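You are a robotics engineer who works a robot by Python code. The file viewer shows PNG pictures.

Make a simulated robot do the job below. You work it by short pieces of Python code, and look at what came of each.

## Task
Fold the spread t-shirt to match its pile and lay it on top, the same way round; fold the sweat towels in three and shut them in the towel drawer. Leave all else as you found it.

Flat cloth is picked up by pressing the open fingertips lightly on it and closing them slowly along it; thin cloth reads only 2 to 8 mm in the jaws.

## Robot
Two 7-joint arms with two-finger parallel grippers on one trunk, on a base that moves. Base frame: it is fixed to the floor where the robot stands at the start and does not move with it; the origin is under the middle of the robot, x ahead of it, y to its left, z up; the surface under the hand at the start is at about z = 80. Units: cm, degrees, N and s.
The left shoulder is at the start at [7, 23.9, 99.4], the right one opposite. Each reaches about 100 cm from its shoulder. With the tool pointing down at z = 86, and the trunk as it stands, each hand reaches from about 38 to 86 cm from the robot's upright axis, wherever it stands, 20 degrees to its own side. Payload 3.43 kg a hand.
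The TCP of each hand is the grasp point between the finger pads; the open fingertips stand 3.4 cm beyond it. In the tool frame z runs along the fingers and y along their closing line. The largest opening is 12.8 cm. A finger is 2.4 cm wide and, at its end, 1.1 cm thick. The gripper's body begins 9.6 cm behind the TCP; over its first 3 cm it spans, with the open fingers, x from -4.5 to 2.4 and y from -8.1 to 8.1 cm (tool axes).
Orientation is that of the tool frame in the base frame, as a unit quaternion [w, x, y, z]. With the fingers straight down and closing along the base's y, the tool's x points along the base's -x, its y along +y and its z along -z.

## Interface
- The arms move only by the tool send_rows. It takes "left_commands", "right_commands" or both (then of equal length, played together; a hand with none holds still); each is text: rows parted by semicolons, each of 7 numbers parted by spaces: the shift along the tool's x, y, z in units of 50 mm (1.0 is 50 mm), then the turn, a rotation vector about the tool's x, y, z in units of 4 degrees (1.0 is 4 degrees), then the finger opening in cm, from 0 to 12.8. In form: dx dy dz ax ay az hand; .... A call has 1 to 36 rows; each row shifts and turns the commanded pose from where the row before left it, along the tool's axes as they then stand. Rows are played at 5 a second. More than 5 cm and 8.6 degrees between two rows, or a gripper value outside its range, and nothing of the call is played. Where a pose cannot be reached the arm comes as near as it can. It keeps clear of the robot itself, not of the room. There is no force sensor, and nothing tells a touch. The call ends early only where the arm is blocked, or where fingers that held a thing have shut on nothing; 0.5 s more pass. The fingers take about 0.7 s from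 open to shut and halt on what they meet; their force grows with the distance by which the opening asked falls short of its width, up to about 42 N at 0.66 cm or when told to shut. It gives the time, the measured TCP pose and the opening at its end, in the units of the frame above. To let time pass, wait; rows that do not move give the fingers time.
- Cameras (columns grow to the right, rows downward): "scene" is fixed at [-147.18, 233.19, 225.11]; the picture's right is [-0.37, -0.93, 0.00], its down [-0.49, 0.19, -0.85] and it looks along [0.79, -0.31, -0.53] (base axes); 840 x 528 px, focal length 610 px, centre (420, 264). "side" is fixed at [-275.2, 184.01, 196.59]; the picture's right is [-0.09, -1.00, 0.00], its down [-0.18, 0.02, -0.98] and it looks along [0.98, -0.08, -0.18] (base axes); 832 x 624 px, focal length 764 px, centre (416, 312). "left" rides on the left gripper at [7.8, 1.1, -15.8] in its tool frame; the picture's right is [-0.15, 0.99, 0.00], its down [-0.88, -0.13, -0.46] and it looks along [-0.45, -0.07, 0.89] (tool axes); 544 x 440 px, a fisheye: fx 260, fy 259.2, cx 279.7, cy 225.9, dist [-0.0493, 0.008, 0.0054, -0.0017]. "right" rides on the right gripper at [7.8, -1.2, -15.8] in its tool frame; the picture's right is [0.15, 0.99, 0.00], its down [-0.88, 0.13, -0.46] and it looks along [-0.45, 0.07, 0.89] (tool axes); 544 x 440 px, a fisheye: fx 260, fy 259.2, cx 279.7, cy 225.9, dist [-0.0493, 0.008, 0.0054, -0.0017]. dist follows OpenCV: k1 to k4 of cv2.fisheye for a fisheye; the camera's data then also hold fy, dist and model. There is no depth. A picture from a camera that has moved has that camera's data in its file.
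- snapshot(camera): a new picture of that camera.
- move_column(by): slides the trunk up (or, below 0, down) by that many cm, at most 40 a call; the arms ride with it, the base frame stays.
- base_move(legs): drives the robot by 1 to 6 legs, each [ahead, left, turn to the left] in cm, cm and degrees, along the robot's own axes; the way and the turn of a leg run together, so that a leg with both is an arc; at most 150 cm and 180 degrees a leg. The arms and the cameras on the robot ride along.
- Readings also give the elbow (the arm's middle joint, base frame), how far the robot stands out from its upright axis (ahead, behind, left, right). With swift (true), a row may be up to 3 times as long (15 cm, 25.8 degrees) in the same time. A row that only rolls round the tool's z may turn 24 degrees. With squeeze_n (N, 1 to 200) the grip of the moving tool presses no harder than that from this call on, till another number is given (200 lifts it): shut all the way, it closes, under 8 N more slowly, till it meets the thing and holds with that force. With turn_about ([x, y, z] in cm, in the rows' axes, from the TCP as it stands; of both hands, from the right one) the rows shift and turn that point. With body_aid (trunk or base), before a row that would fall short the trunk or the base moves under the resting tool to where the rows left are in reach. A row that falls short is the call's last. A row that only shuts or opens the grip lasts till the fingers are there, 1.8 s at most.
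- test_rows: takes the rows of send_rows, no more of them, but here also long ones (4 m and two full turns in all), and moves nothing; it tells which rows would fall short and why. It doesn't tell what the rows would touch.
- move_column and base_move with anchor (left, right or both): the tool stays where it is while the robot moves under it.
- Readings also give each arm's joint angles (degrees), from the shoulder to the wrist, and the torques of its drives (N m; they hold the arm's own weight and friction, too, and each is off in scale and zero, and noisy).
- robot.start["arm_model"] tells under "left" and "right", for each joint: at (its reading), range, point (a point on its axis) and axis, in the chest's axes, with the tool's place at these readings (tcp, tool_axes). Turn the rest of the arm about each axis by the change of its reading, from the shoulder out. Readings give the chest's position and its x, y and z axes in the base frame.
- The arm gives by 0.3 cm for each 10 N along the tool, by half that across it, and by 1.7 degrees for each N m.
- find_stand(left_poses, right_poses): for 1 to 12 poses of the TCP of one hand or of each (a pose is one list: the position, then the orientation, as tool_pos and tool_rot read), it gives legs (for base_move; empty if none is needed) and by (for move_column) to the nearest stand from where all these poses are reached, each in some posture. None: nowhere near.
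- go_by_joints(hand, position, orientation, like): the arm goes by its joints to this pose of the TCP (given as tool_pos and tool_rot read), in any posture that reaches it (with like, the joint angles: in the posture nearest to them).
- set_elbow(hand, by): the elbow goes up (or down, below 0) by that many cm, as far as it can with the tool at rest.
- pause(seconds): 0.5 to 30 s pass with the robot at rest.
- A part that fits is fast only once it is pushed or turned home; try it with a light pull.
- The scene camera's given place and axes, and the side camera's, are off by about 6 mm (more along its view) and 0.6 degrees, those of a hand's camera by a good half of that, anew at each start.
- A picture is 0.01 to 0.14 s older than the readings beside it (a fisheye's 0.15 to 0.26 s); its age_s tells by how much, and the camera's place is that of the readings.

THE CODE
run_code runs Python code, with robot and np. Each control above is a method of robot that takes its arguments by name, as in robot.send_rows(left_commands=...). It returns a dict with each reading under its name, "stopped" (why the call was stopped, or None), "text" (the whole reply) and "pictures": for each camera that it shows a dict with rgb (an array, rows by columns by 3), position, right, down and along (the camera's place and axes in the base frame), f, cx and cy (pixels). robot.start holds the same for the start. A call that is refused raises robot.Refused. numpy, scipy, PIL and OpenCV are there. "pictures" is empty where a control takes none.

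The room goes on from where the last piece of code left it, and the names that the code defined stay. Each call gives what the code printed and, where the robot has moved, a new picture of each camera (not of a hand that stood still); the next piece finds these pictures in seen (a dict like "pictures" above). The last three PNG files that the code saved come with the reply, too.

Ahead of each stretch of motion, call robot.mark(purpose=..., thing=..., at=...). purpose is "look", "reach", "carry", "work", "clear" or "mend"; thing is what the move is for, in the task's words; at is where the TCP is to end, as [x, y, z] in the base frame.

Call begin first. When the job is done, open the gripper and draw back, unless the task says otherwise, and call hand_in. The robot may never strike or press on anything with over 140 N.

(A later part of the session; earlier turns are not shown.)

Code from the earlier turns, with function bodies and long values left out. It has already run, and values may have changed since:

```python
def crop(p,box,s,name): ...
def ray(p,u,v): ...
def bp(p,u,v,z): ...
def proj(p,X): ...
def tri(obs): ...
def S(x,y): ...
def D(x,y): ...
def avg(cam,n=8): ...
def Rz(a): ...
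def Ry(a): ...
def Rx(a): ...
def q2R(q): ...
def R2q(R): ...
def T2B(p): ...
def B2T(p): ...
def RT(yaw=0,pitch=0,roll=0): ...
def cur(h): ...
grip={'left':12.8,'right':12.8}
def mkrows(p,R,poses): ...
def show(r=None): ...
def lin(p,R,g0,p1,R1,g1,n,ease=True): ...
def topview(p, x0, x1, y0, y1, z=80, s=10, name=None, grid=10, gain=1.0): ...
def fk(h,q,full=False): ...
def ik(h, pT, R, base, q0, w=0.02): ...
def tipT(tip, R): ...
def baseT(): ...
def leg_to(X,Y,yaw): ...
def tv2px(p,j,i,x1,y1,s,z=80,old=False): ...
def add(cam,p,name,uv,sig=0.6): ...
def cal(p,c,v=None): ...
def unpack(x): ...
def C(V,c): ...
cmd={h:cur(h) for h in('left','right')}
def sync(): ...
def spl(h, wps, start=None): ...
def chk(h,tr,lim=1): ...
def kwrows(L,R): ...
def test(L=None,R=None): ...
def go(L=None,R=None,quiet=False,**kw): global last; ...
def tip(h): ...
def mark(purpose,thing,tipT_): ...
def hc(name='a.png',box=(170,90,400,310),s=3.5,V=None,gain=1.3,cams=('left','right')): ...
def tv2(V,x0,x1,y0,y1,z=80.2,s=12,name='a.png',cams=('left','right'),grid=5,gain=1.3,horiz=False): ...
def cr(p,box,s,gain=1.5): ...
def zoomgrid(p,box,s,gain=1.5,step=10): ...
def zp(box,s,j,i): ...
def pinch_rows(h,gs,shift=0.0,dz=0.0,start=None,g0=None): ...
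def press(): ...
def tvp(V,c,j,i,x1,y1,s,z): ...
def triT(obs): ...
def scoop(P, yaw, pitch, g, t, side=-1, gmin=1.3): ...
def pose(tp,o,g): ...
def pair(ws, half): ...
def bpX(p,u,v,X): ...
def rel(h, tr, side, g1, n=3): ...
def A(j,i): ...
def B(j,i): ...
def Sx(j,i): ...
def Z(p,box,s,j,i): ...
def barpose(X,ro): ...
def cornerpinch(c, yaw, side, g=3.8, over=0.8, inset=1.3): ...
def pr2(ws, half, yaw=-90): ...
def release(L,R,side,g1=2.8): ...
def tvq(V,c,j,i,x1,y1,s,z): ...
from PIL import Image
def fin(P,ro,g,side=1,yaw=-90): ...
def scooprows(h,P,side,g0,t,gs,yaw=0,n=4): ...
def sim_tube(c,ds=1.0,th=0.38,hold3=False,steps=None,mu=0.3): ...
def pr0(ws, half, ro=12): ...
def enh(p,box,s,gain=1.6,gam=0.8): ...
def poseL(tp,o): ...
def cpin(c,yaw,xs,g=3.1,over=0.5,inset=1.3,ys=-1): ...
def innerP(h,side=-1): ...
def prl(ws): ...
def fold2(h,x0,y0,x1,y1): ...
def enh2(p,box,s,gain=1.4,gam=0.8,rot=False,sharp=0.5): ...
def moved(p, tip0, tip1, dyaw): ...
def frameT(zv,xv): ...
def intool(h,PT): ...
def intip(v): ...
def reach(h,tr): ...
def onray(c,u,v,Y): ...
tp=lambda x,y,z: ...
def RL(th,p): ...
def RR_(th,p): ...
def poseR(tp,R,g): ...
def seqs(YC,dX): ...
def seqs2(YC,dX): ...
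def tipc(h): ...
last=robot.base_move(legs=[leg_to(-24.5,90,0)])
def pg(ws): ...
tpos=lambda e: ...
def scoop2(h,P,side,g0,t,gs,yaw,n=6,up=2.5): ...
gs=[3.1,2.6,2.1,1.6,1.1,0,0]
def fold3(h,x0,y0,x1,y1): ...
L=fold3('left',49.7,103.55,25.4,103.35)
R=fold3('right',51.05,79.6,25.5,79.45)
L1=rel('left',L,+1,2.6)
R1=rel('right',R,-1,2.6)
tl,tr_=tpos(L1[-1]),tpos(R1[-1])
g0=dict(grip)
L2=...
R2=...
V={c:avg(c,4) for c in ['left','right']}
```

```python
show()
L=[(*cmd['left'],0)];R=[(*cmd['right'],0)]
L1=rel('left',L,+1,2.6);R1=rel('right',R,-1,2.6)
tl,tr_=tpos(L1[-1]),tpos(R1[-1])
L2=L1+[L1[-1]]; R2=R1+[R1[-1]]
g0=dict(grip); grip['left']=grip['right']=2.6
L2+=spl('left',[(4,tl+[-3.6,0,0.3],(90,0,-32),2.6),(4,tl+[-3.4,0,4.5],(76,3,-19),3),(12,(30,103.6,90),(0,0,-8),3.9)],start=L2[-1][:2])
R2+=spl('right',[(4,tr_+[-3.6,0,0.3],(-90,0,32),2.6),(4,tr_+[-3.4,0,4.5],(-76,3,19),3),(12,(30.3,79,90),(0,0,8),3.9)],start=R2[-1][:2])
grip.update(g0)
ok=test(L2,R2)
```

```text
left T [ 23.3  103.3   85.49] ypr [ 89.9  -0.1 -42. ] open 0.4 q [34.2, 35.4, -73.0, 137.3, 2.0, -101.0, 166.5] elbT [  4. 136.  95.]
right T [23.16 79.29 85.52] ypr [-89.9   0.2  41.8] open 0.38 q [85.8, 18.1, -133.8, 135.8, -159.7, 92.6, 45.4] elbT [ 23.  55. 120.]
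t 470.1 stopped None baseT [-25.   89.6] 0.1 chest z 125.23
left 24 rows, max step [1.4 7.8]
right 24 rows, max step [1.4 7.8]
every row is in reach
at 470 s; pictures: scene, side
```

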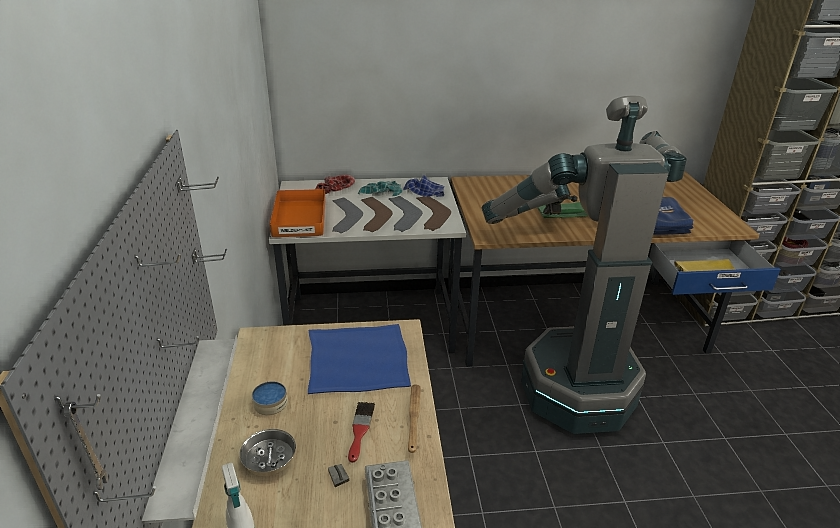

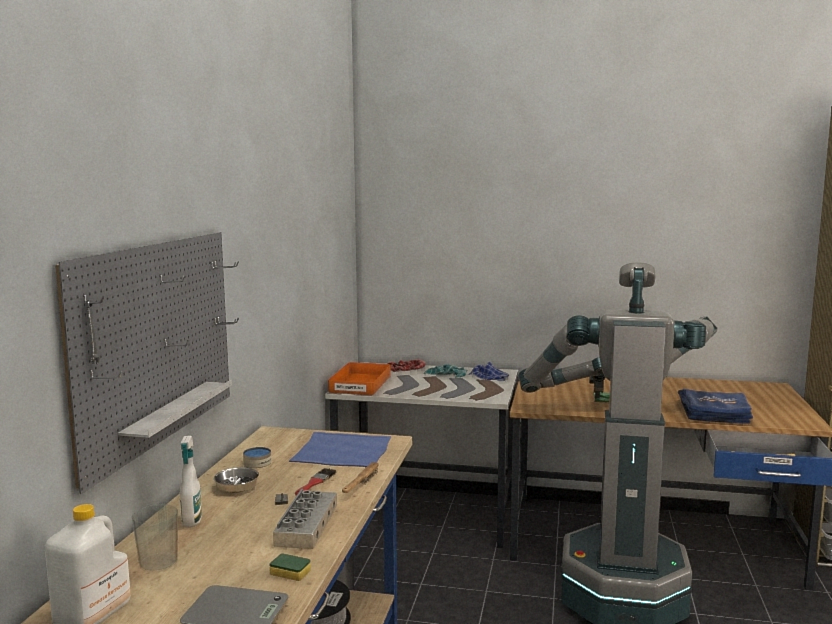

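```python
b=baseT(); q=last['left_joint angles']
for e in L2[::2]:
    q,er,el=ik('left',B2T(e[0]),e[1],b,q); print(q.round(0),round(er,2),el.round(0))
```

```text
[  34.   36.  -73.  137.    3. -101.  166.] 0.0 [  3. 136.  96.]
[  35.   36.  -72.  137.    4. -101.  166.] 0.0 [  4. 136.  96.]
[  35.   35.  -72.  137.    6. -102.  166.] 0.0 [  4. 136.  96.]
[  35.   35.  -70.  139.   13. -106.  166.] 0.0 [  4. 135.  96.]
[  38.   34.  -66.  139.   24. -109.  165.] 0.0 [  6. 135.  97.]
[  43.   34.  -62.  138.   38. -111.  159.] 0.0 [  9. 135.  99.]
[  47.   35.  -61.  136.   47. -109.  149.] 0.0 [ 10. 136. 101.]
[  49.   37.  -60.  132.   54. -104.  134.] 0.0 [ 10. 137. 103.]
[  52.   38.  -60.  127.   61. -100.  117.] 0.0 [ 11. 138. 105.]
[ 55.  38. -60. 122.  67. -98.  98.] 0.0 [ 12. 138. 106.]
[ 58.  37. -62. 116.  71. -98.  82.] 0.0 [ 13. 137. 107.]
[ 60.  36. -63. 112.  73. -98.  71.] 0.0 [ 14. 137. 108.]
at 470 s; pictures: none, as the robot has not moved
```

```python
mark('clear','green sweat towel',(30,91.3,90)); go(L2,R2)
V={c:avg(c,5) for c in ['scene','left','right']}
tv2(V,15,47,70,112,81.0,16,'a.png',horiz=True)
```

```text
left tip [ 30.17 103.5   90.03] err [ 0.17 -0.11  0.03] rot err [ 0.1 -0.   0.1] open 3.8 q [62.6, 36.3, -65.9, 112.2, 74.5, -96.7, 69.5] tq [24.23, 1.28, 8.54, 3.1, 0.01, 0.11, 0.0]
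right tip [30.28 78.8  89.98] err [-0.03 -0.19 -0.02] rot err [-0.2 -0.1 -0.1] open 3.78 q [104.5, 29.7, -123.8, 111.3, -85.4, 53.3, -103.7] tq [26.34, -0.69, 9.38, -0.38, -0.15, 0.0, 0.18]
at 476 s; pictures: scene, right, left, side, a.png
```

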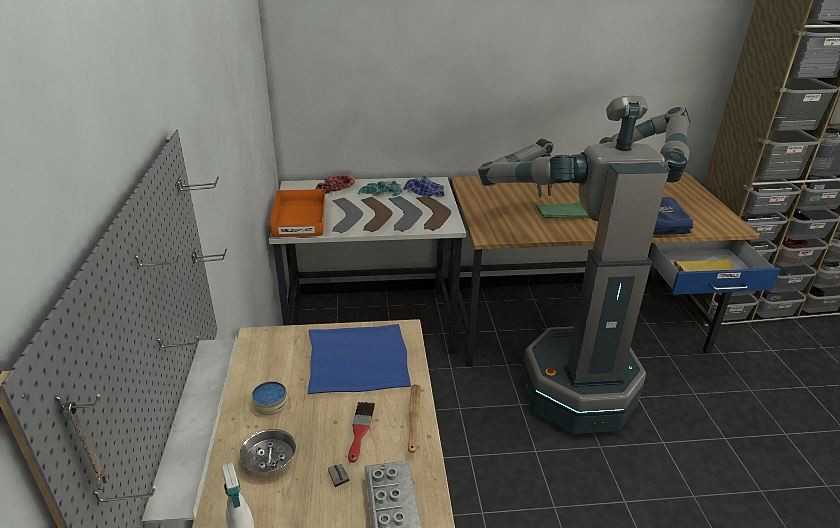

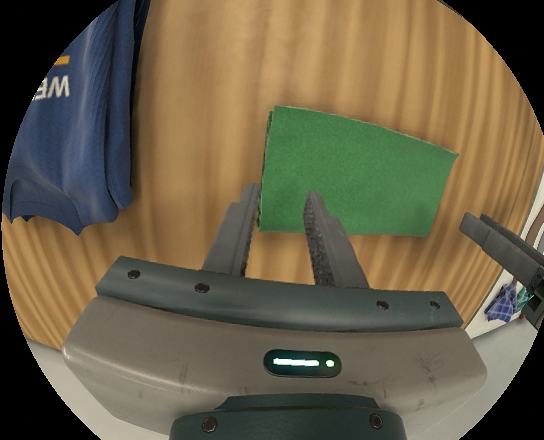

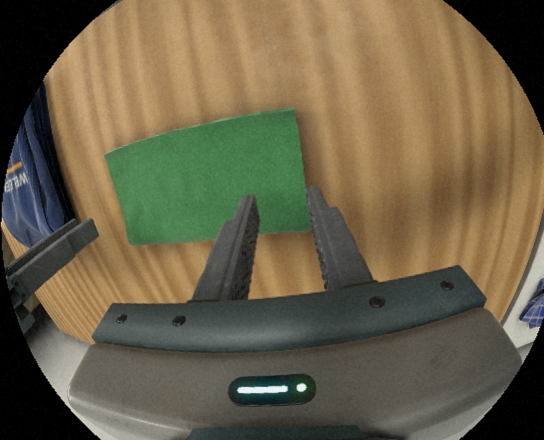

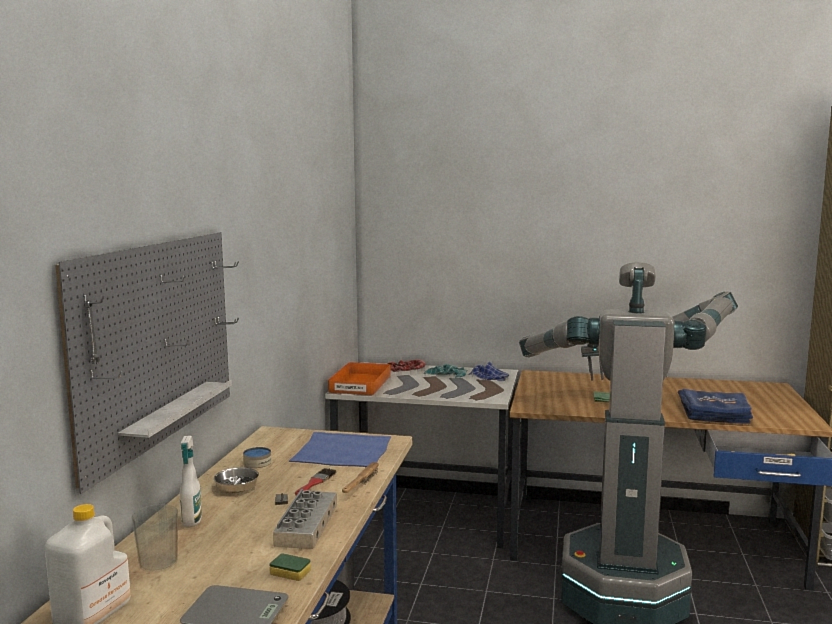

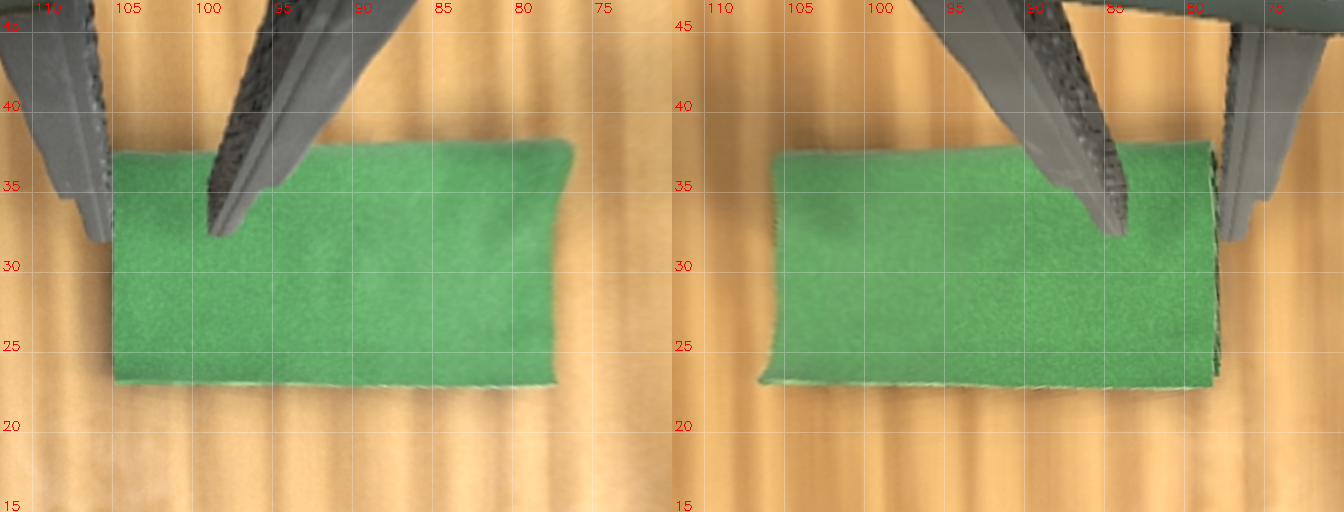

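```python
gs=[3.4,2.9,2.4,1.9,1.4,0,0]
L=scoop2('left',(30.15,102.15,80.85),-1,3.9,0.75,gs,0,n=4,up=2.8); R=scoop2('right',(30.45,80.95,80.85),+1,3.9,0.75,gs,0,n=4,up=2.8)
print([tpos(e).round(2).tolist() for e in L[7::3]],[tpos(e).round(2).tolist() for e in R[7::3]])
if test(L,R):
    mark('reach','green sweat towel',(30.3,91.5,80.6)); go(L,R)
    V={c:avg(c,3) for c in ['left','right']}
    Image.fromarray(np.hstack([enh(V['left'],(180,90,380,290),3,1.3,0.9),enh(V['right'],(180,90,380,290),3,1.3,0.9)])).save('a.png')
```

```text
[[30.15, 104.08, 80.56], [30.15, 103.7, 80.57], [30.15, 102.94, 80.62]] [[30.45, 79.02, 80.56], [30.45, 79.4, 80.57], [30.45, 80.16, 80.62]]
left 16 rows, max step [2.  2.5]
right 16 rows, max step [2.  2.5]
every row is in reach
left tip [ 30.4  102.8   81.12] err [0.24 0.02 0.47] rot err [ 0.1 -0.1  0.3] open 0.65 q [51.9, 39.4, -65.6, 106.8, 71.0, -80.4, 59.4] tq [18.13, 2.0, 5.16, 2.5, -0.04, 0.27, -0.11]
right tip [30.59 80.12 80.94] err [ 0.11 -0.22  0.29] rot err [-0.2 -0.5  0.1] open 0.74 q [89.9, 33.8, -120.5, 106.0, -93.2, 43.2, -109.3] tq [21.08, 0.2, 7.56, 1.73, 0.03, -0.05, 0.07]
at 480 s; pictures: scene, right, left, side, a.png
```

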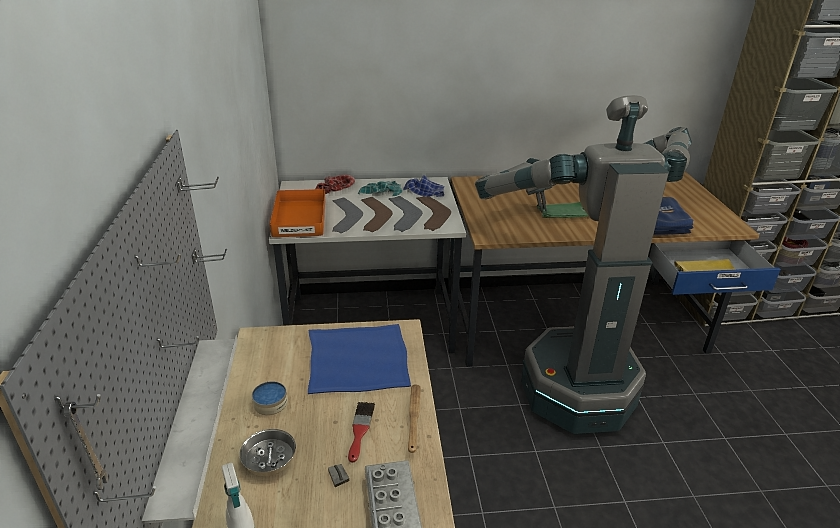

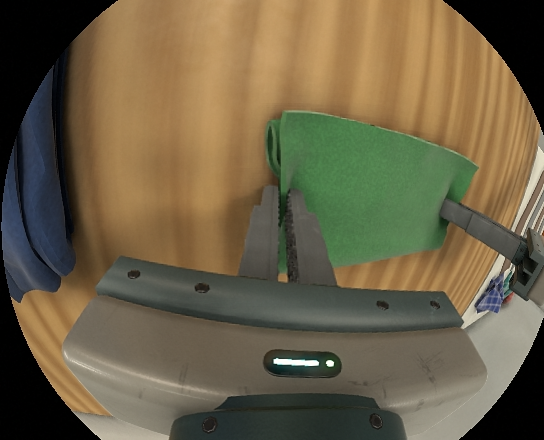

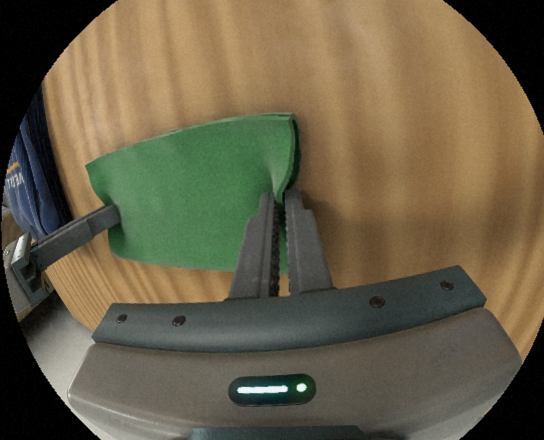

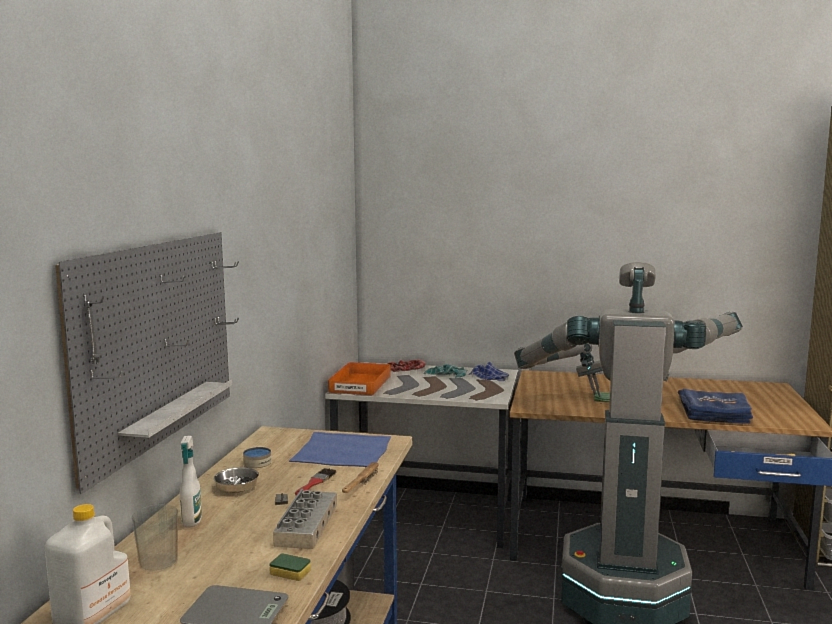

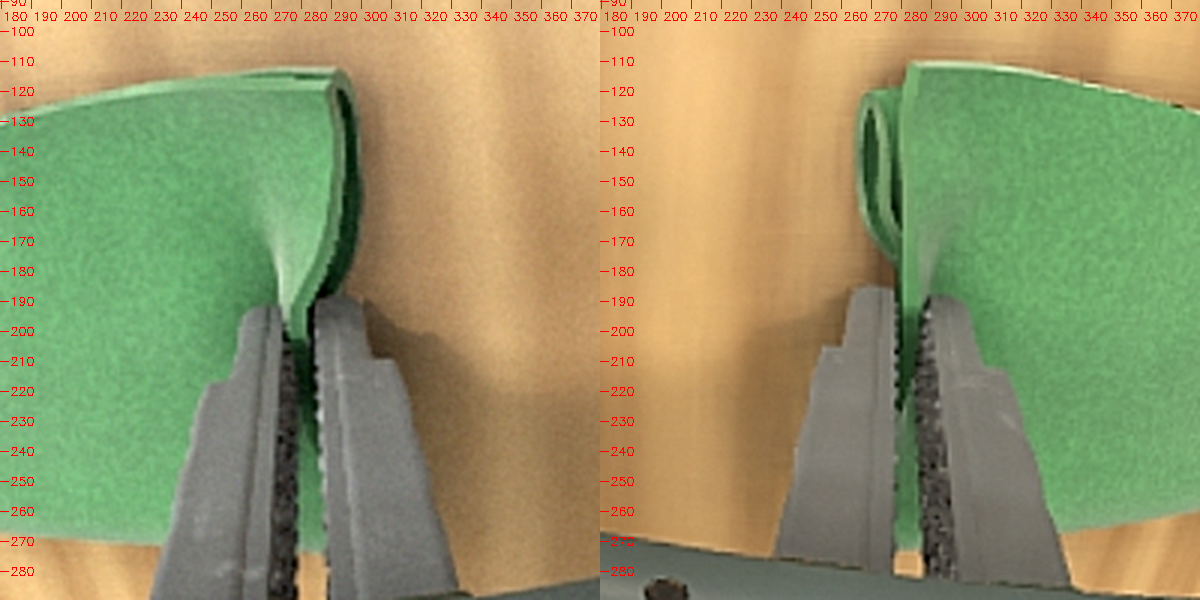

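```python
half=11.25
L,R=pr0([(5,(30.3,91.5,85),0,0),(8,(29,91.5,104),0,0)],half,ro=13)
if test(L,R):
    mark('carry','green sweat towel',(-12.4,30.5,70)); go(L,R)
    V={c:avg(c,3) for c in ['left','right','scene','side']}
    Image.fromarray(np.hstack([enh(V['left'],(60,70,380,310),2.4,1.3,0.9),enh(V['right'],(180,70,500,310),2.4,1.3,0.9)])).save('a.png')
```

```text
left 13 rows, max step [3.  1.4]
right 13 rows, max step [3.  1.4]
every row is in reach
left tip [ 29.15 102.66 104.01] err [ 0.15 -0.09  0.01] rot err [-0.1  0.  -0. ] open 0.43 q [75.9, 38.1, -62.1, 115.4, 91.1, -99.2, 75.0] tq [25.7, 1.44, 8.42, 0.48, 0.0, 0.15, -0.14]
right tip [ 29.05  80.11 103.98] err [ 0.06 -0.15 -0.02] rot err [0.1 0.1 0.1] open 0.61 q [112.9, 35.6, -112.2, 114.7, -72.3, 62.4, -107.8] tq [24.65, -1.87, 10.41, -2.48, 0.03, 0.15, 0.08]
at 483 s; pictures: scene, right, left, side, a.png
```

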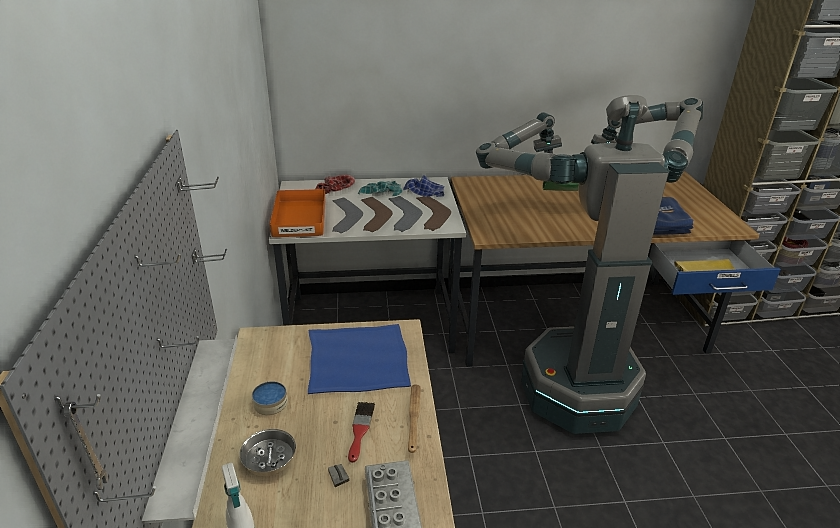

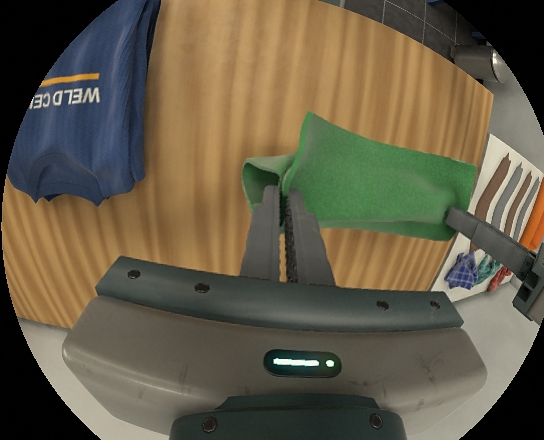

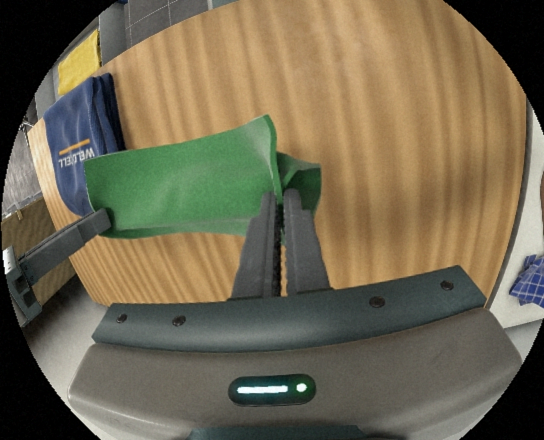

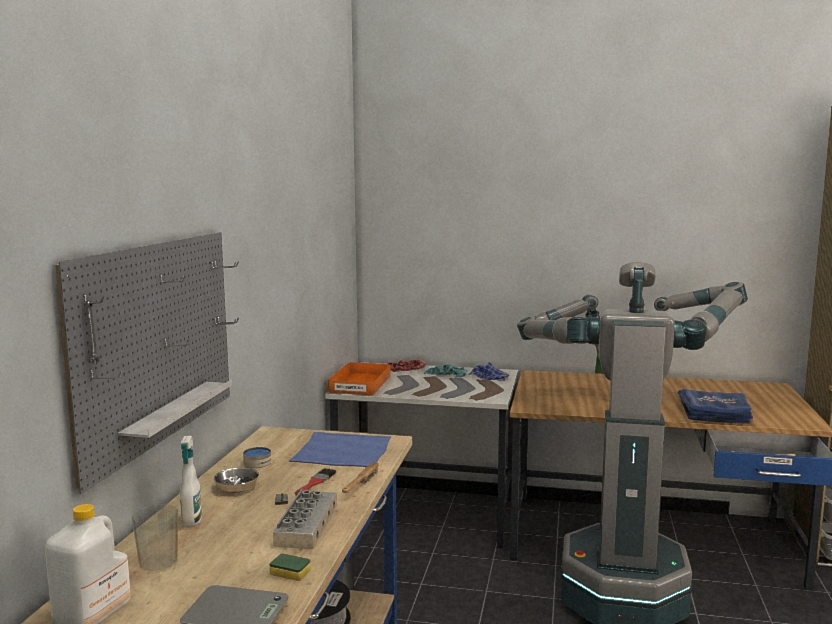

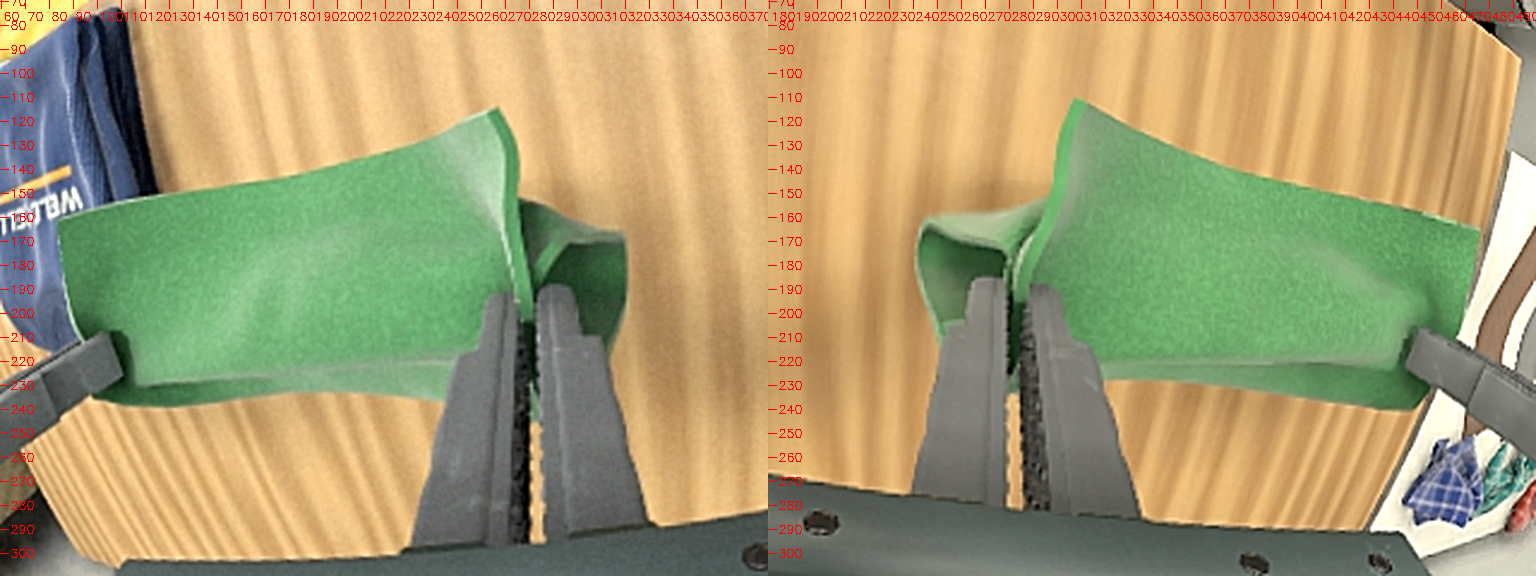

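```python
cl,cr_,cs,cd=[C(V,c) for c in('left','right','scene','side')]
print([bpX(cs,u,v,29).round(1) for u,v in[(545,189),(560,191),(577,190)]])
mark('carry','green sweat towel',(-12.4,30.5,70))
last=robot.base_move(legs=[leg_to(-57,36,0)]); sync(); show(); print(tip('left'),tip('right'))
V={c:avg(c,4) for c in ['left','right','scene','side']}
Image.fromarray(np.hstack([enh(V['scene'],(640,170,790,300),5,1.8,0.8),enh(V['side'],(682,350,832,480),5,1.8,0.8)])).save('a.png')
```

```text
[array([ 29. , 104. ,  94.1]), array([29. , 95.9, 92.7]), array([29. , 86.9, 93. ])]
left T [ -3.    49.29 107.39] ypr [ -0.3  -0.  -12.7] open 0.43 q [75.9, 37.9, -62.3, 115.2, 91.0, -99.3, 75.0] elbT [-15.  84. 118.]
right T [ -3.29  25.26 107.28] ypr [-0.2  0.3 13.2] open 0.61 q [112.9, 35.5, -112.3, 114.9, -72.7, 62.4, -107.6] elbT [-16. -10. 138.]
t 486.8 stopped None baseT [-56.9  36.2] -0.1 chest z 125.35
[ -3.00849481  48.54294072 104.07262455] [ -3.27256103  26.03527979 103.96932125]
at 487 s; pictures: scene, right, left, side, a.png
```

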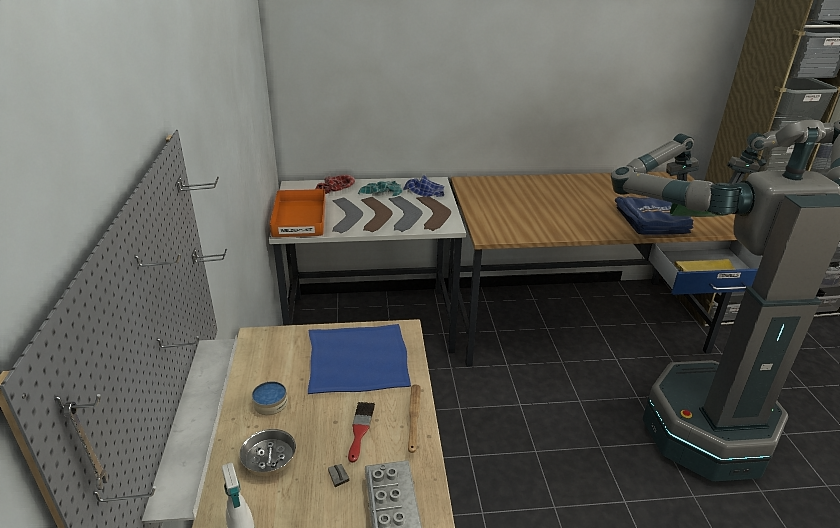

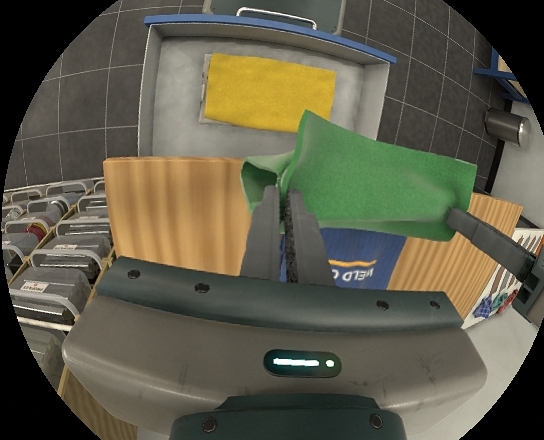

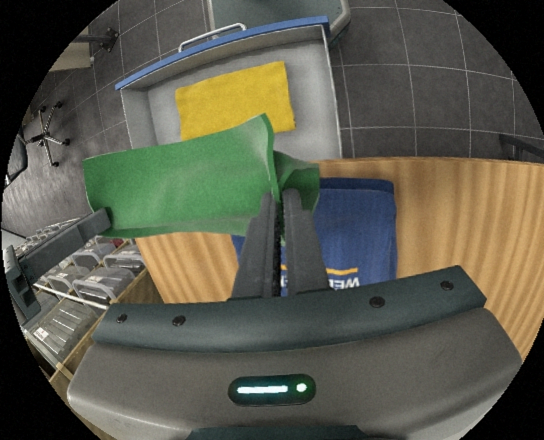

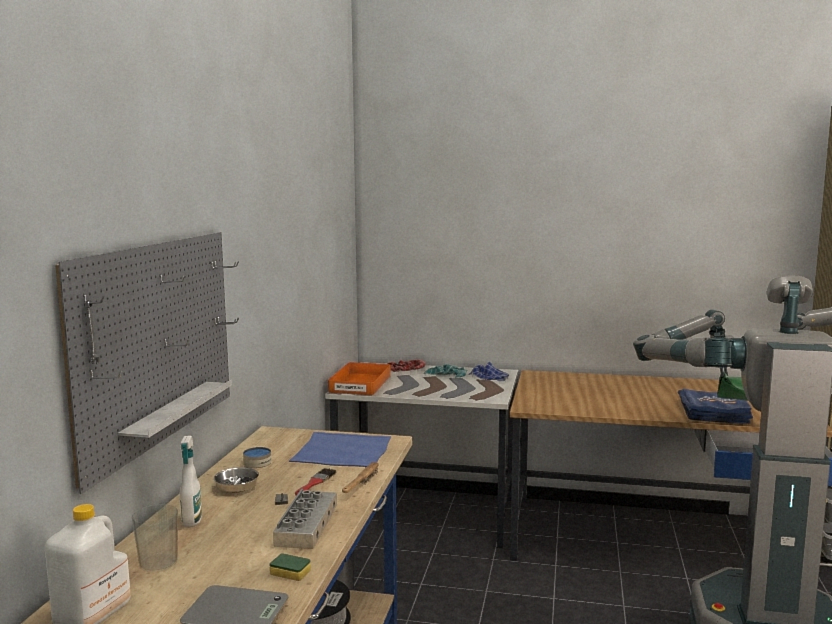

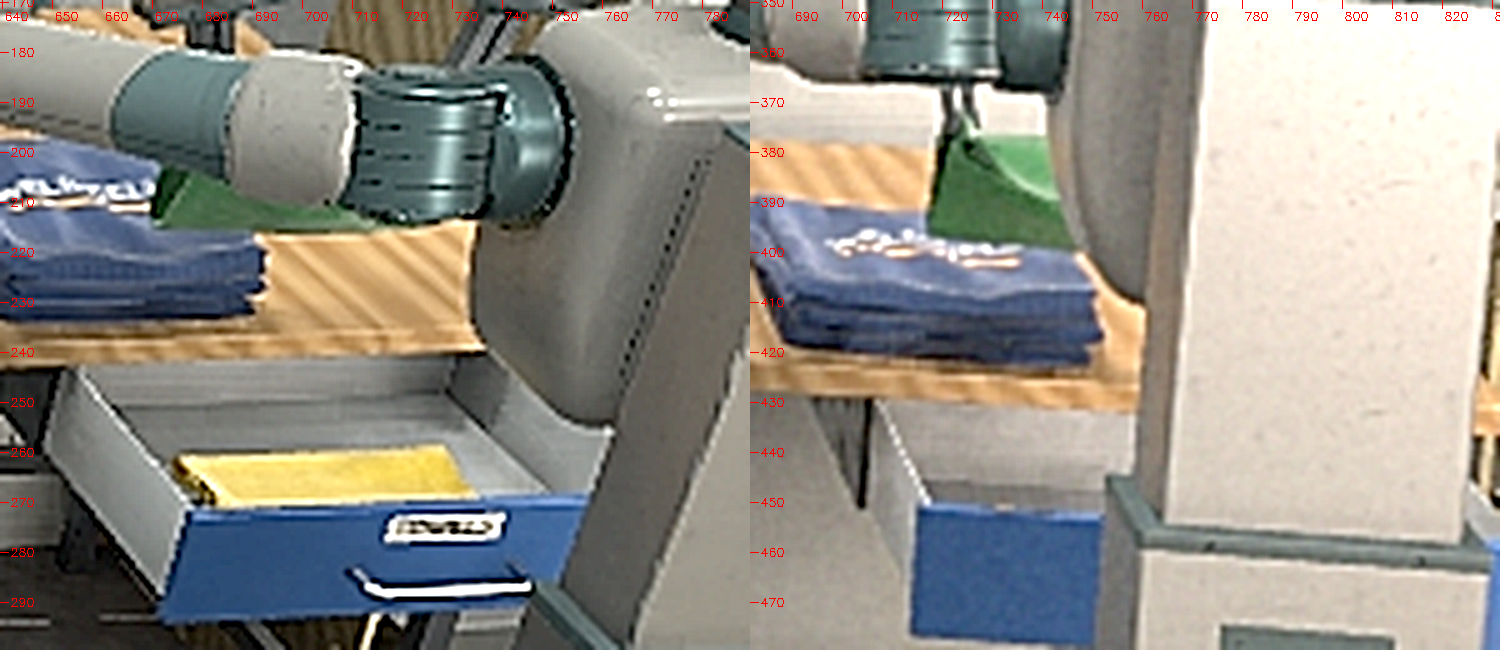

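```python
tv2(V,-33,3,2,58,69.3,12,'a.png',horiz=True)
L,R=pr0([(8,(-12.3,31.0,90),0,0),(4,(-12.4,30.9,82),0,0)],half,ro=12)
test(L,R)
```

```text
left 12 rows, max step [2.8 0.1]
right 12 rows, max step [2.7 0.2]
every row is in reach
at 487 s; pictures: scene, side, a.png
```

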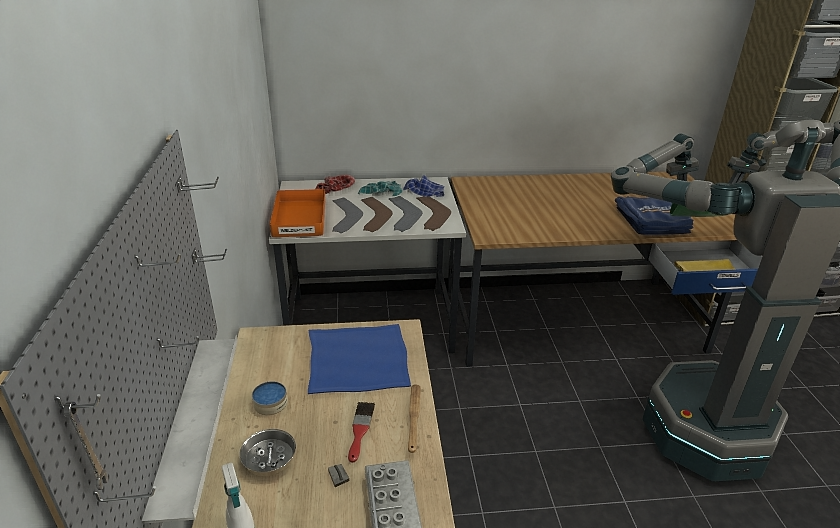

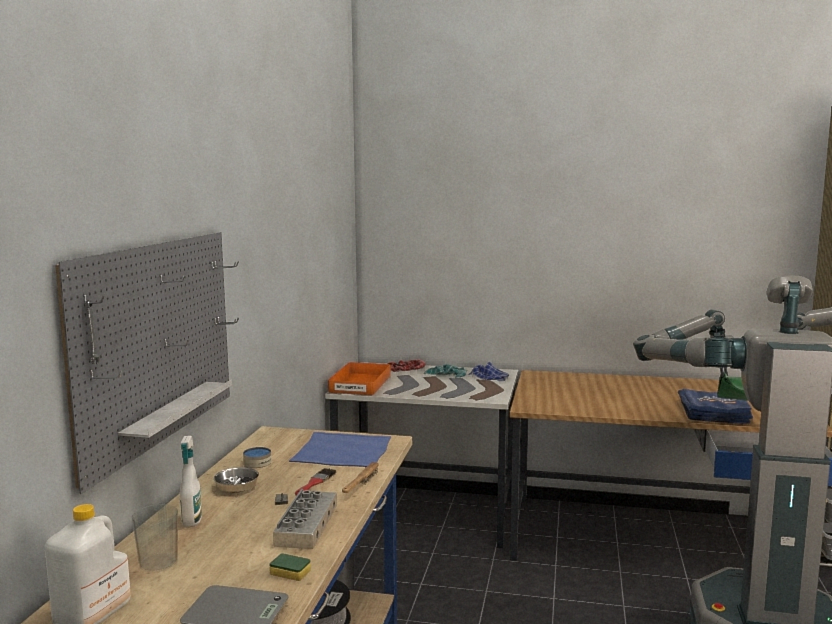

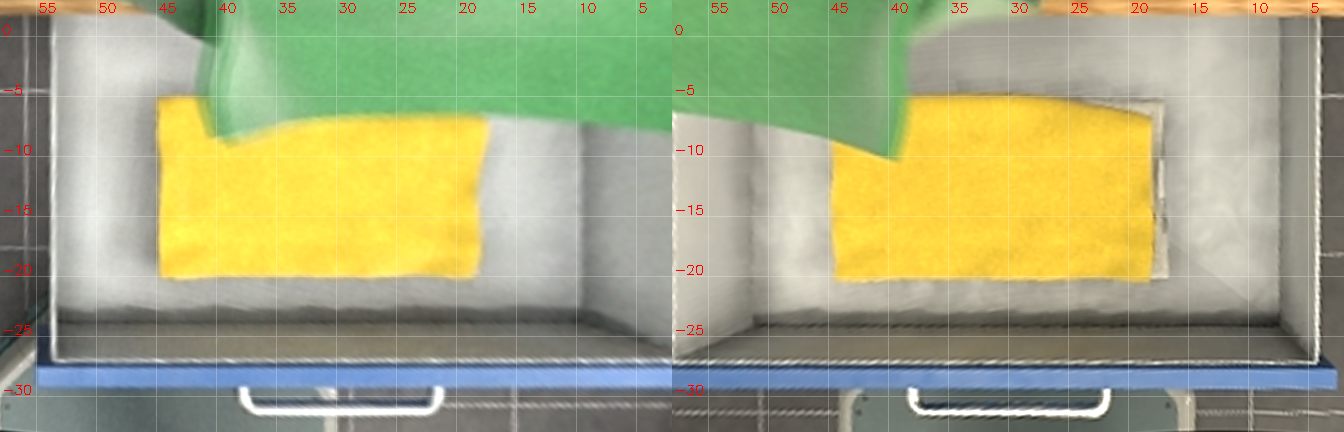

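```python
L,R=pr0([(8,(-12.3,31.2,90),0,0),(5,(-12.5,31.2,81),0,0)],half,ro=12)
if test(L,R):
    go(L,R)
    V={c:avg(c,4) for c in ['left','right','scene']}
    Image.fromarray(np.hstack([enh(V['left'],(160,60,400,300),3,1.3,0.9),enh(V['right'],(160,60,400,300),3,1.3,0.9)])).save('a.png')
    Image.fromarray(enh(V['scene'],(640,200,780,300),8,1.8,0.8)).save('b.png')
```

```text
left 13 rows, max step [2.8 0.1]
right 13 rows, max step [2.7 0.2]
every row is in reach
left tip [-12.46  42.68  80.94] err [ 0.04  0.25 -0.07] rot err [-0.3  0.  -0.2] open 0.43 q [53.8, 34.1, -76.9, 123.4, 61.7, -86.5, 83.6] tq [21.49, 1.56, 6.99, 4.08, -0.19, 0.04, -0.05]
right tip [-12.47  20.16  80.99] err [ 0.02  0.22 -0.01] rot err [-0.1 -0.1 -0.2] open 0.61 q [91.1, 42.3, -124.9, 126.1, -111.1, 50.5, -91.3] tq [21.54, 1.13, 9.0, 1.92, -0.01, 0.15, 0.1]
at 491 s; pictures: scene, right, left, side, a.png, b.png
```

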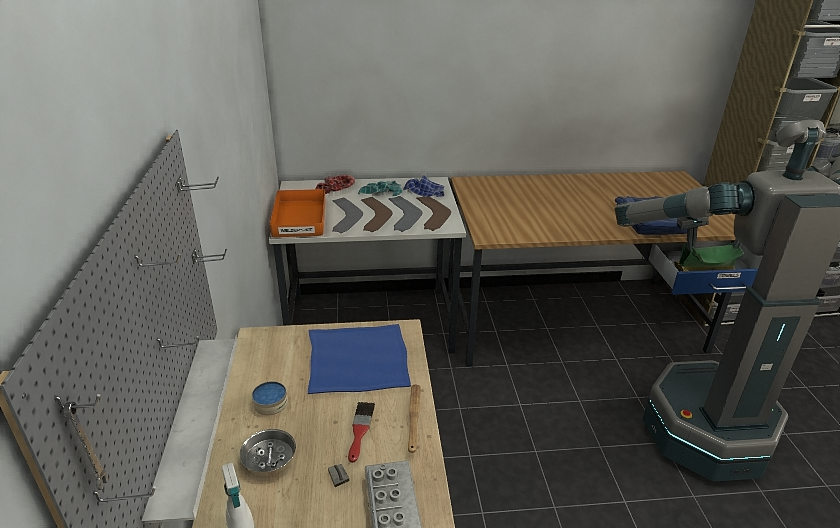

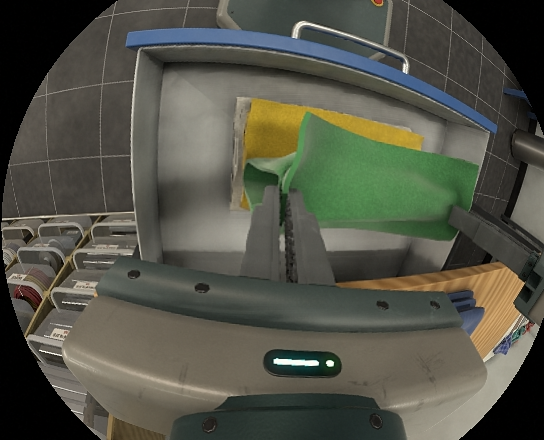

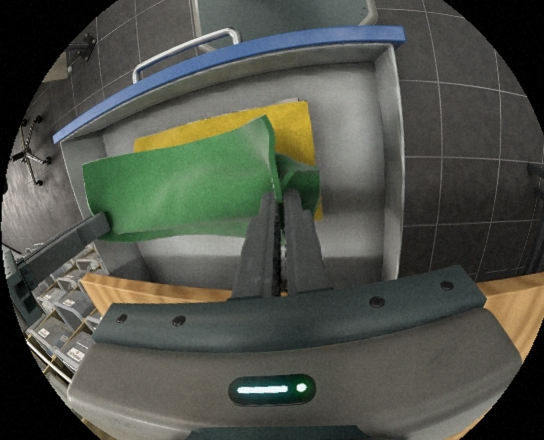

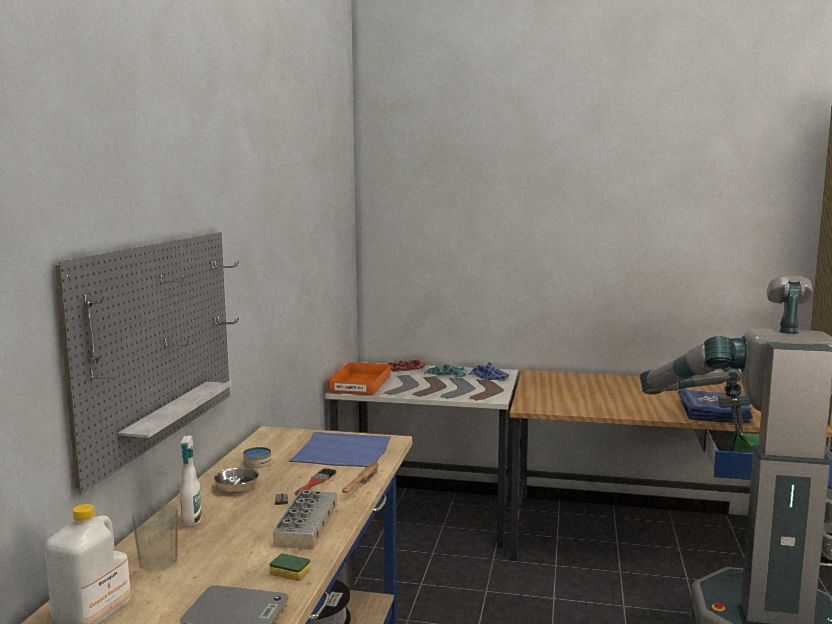

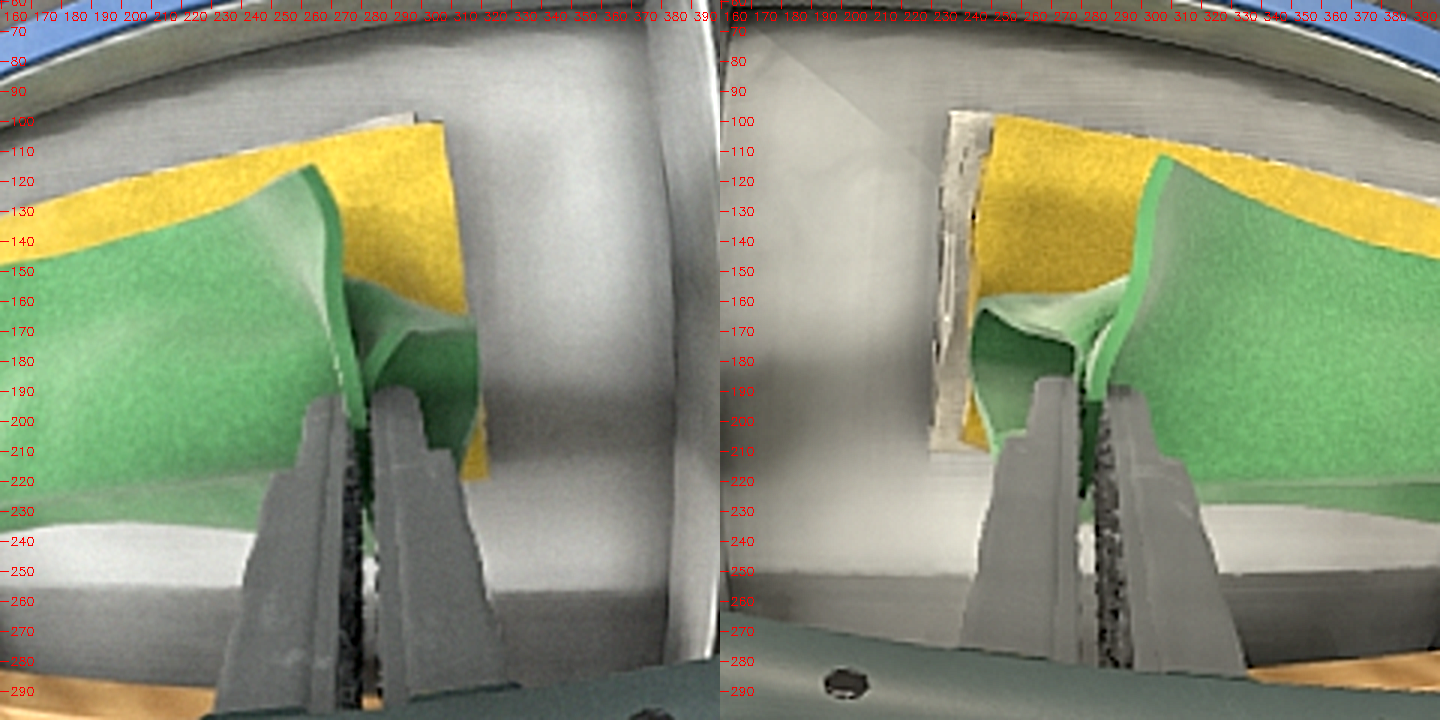

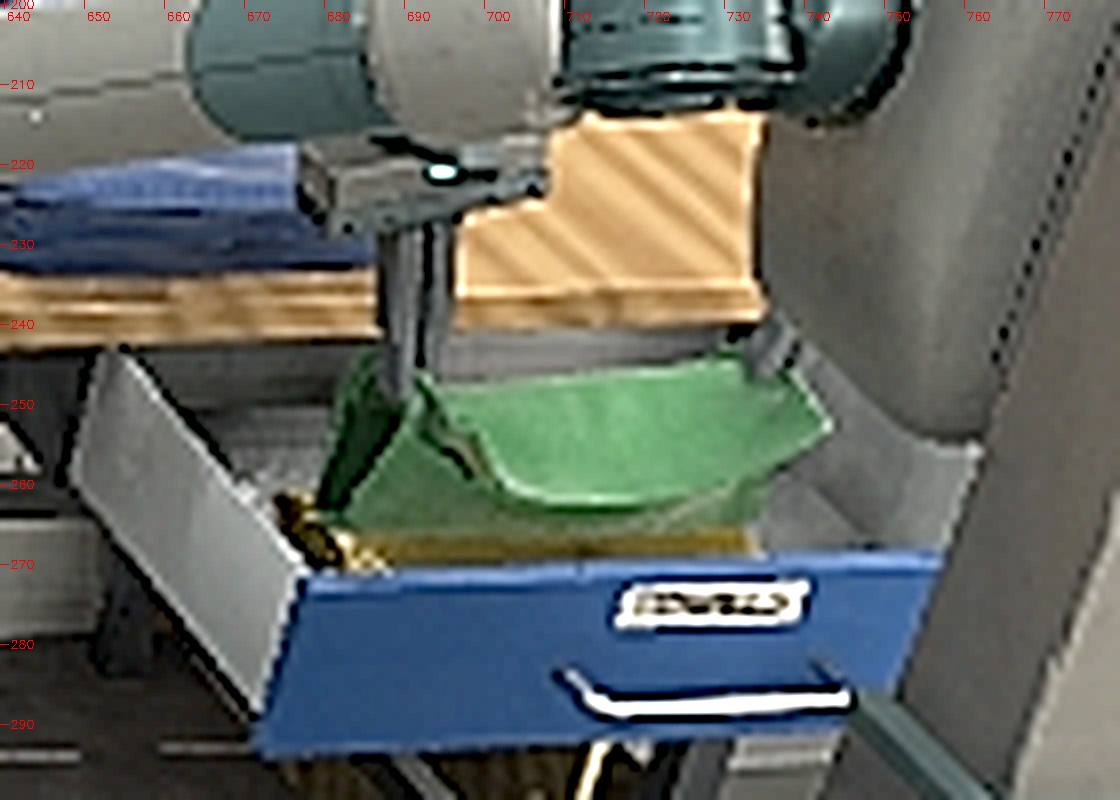

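```python
L,R=pr0([(8,(-12.5,31.1,73.6),0,0)],half,ro=11)
if test(L,R):
    go(L,R)
    V={c:avg(c,4) for c in ['left','right','scene']}
    Image.fromarray(np.hstack([enh(V['left'],(160,60,400,300),3,1.3,0.9),enh(V['right'],(160,60,400,300),3,1.3,0.9)])).save('a.png')
    Image.fromarray(enh(V['scene'],(640,200,780,300),8,1.8,0.8)).save('b.png')
```

```text
left 8 rows, max step [1.2 0.2]
right 8 rows, max step [1.2 0.2]
every row is in reach
left tip [-12.45  42.51  73.54] err [ 0.06  0.18 -0.07] rot err [-0.2  0.2 -0.3] open 0.43 q [48.9, 32.8, -81.0, 116.4, 55.1, -80.9, 80.0] tq [20.13, 1.68, 7.12, 5.22, -0.06, 0.01, -0.09]
right tip [-12.47  20.03  73.6 ] err [0.04 0.17 0.  ] rot err [ 0.2  0.2 -0.1] open 0.61 q [82.5, 39.7, -125.7, 119.2, -117.7, 47.9, -91.1] tq [21.79, 2.35, 8.25, 3.0, -0.13, 0.06, 0.14]
at 493 s; pictures: scene, right, left, side, a.png, b.png
```

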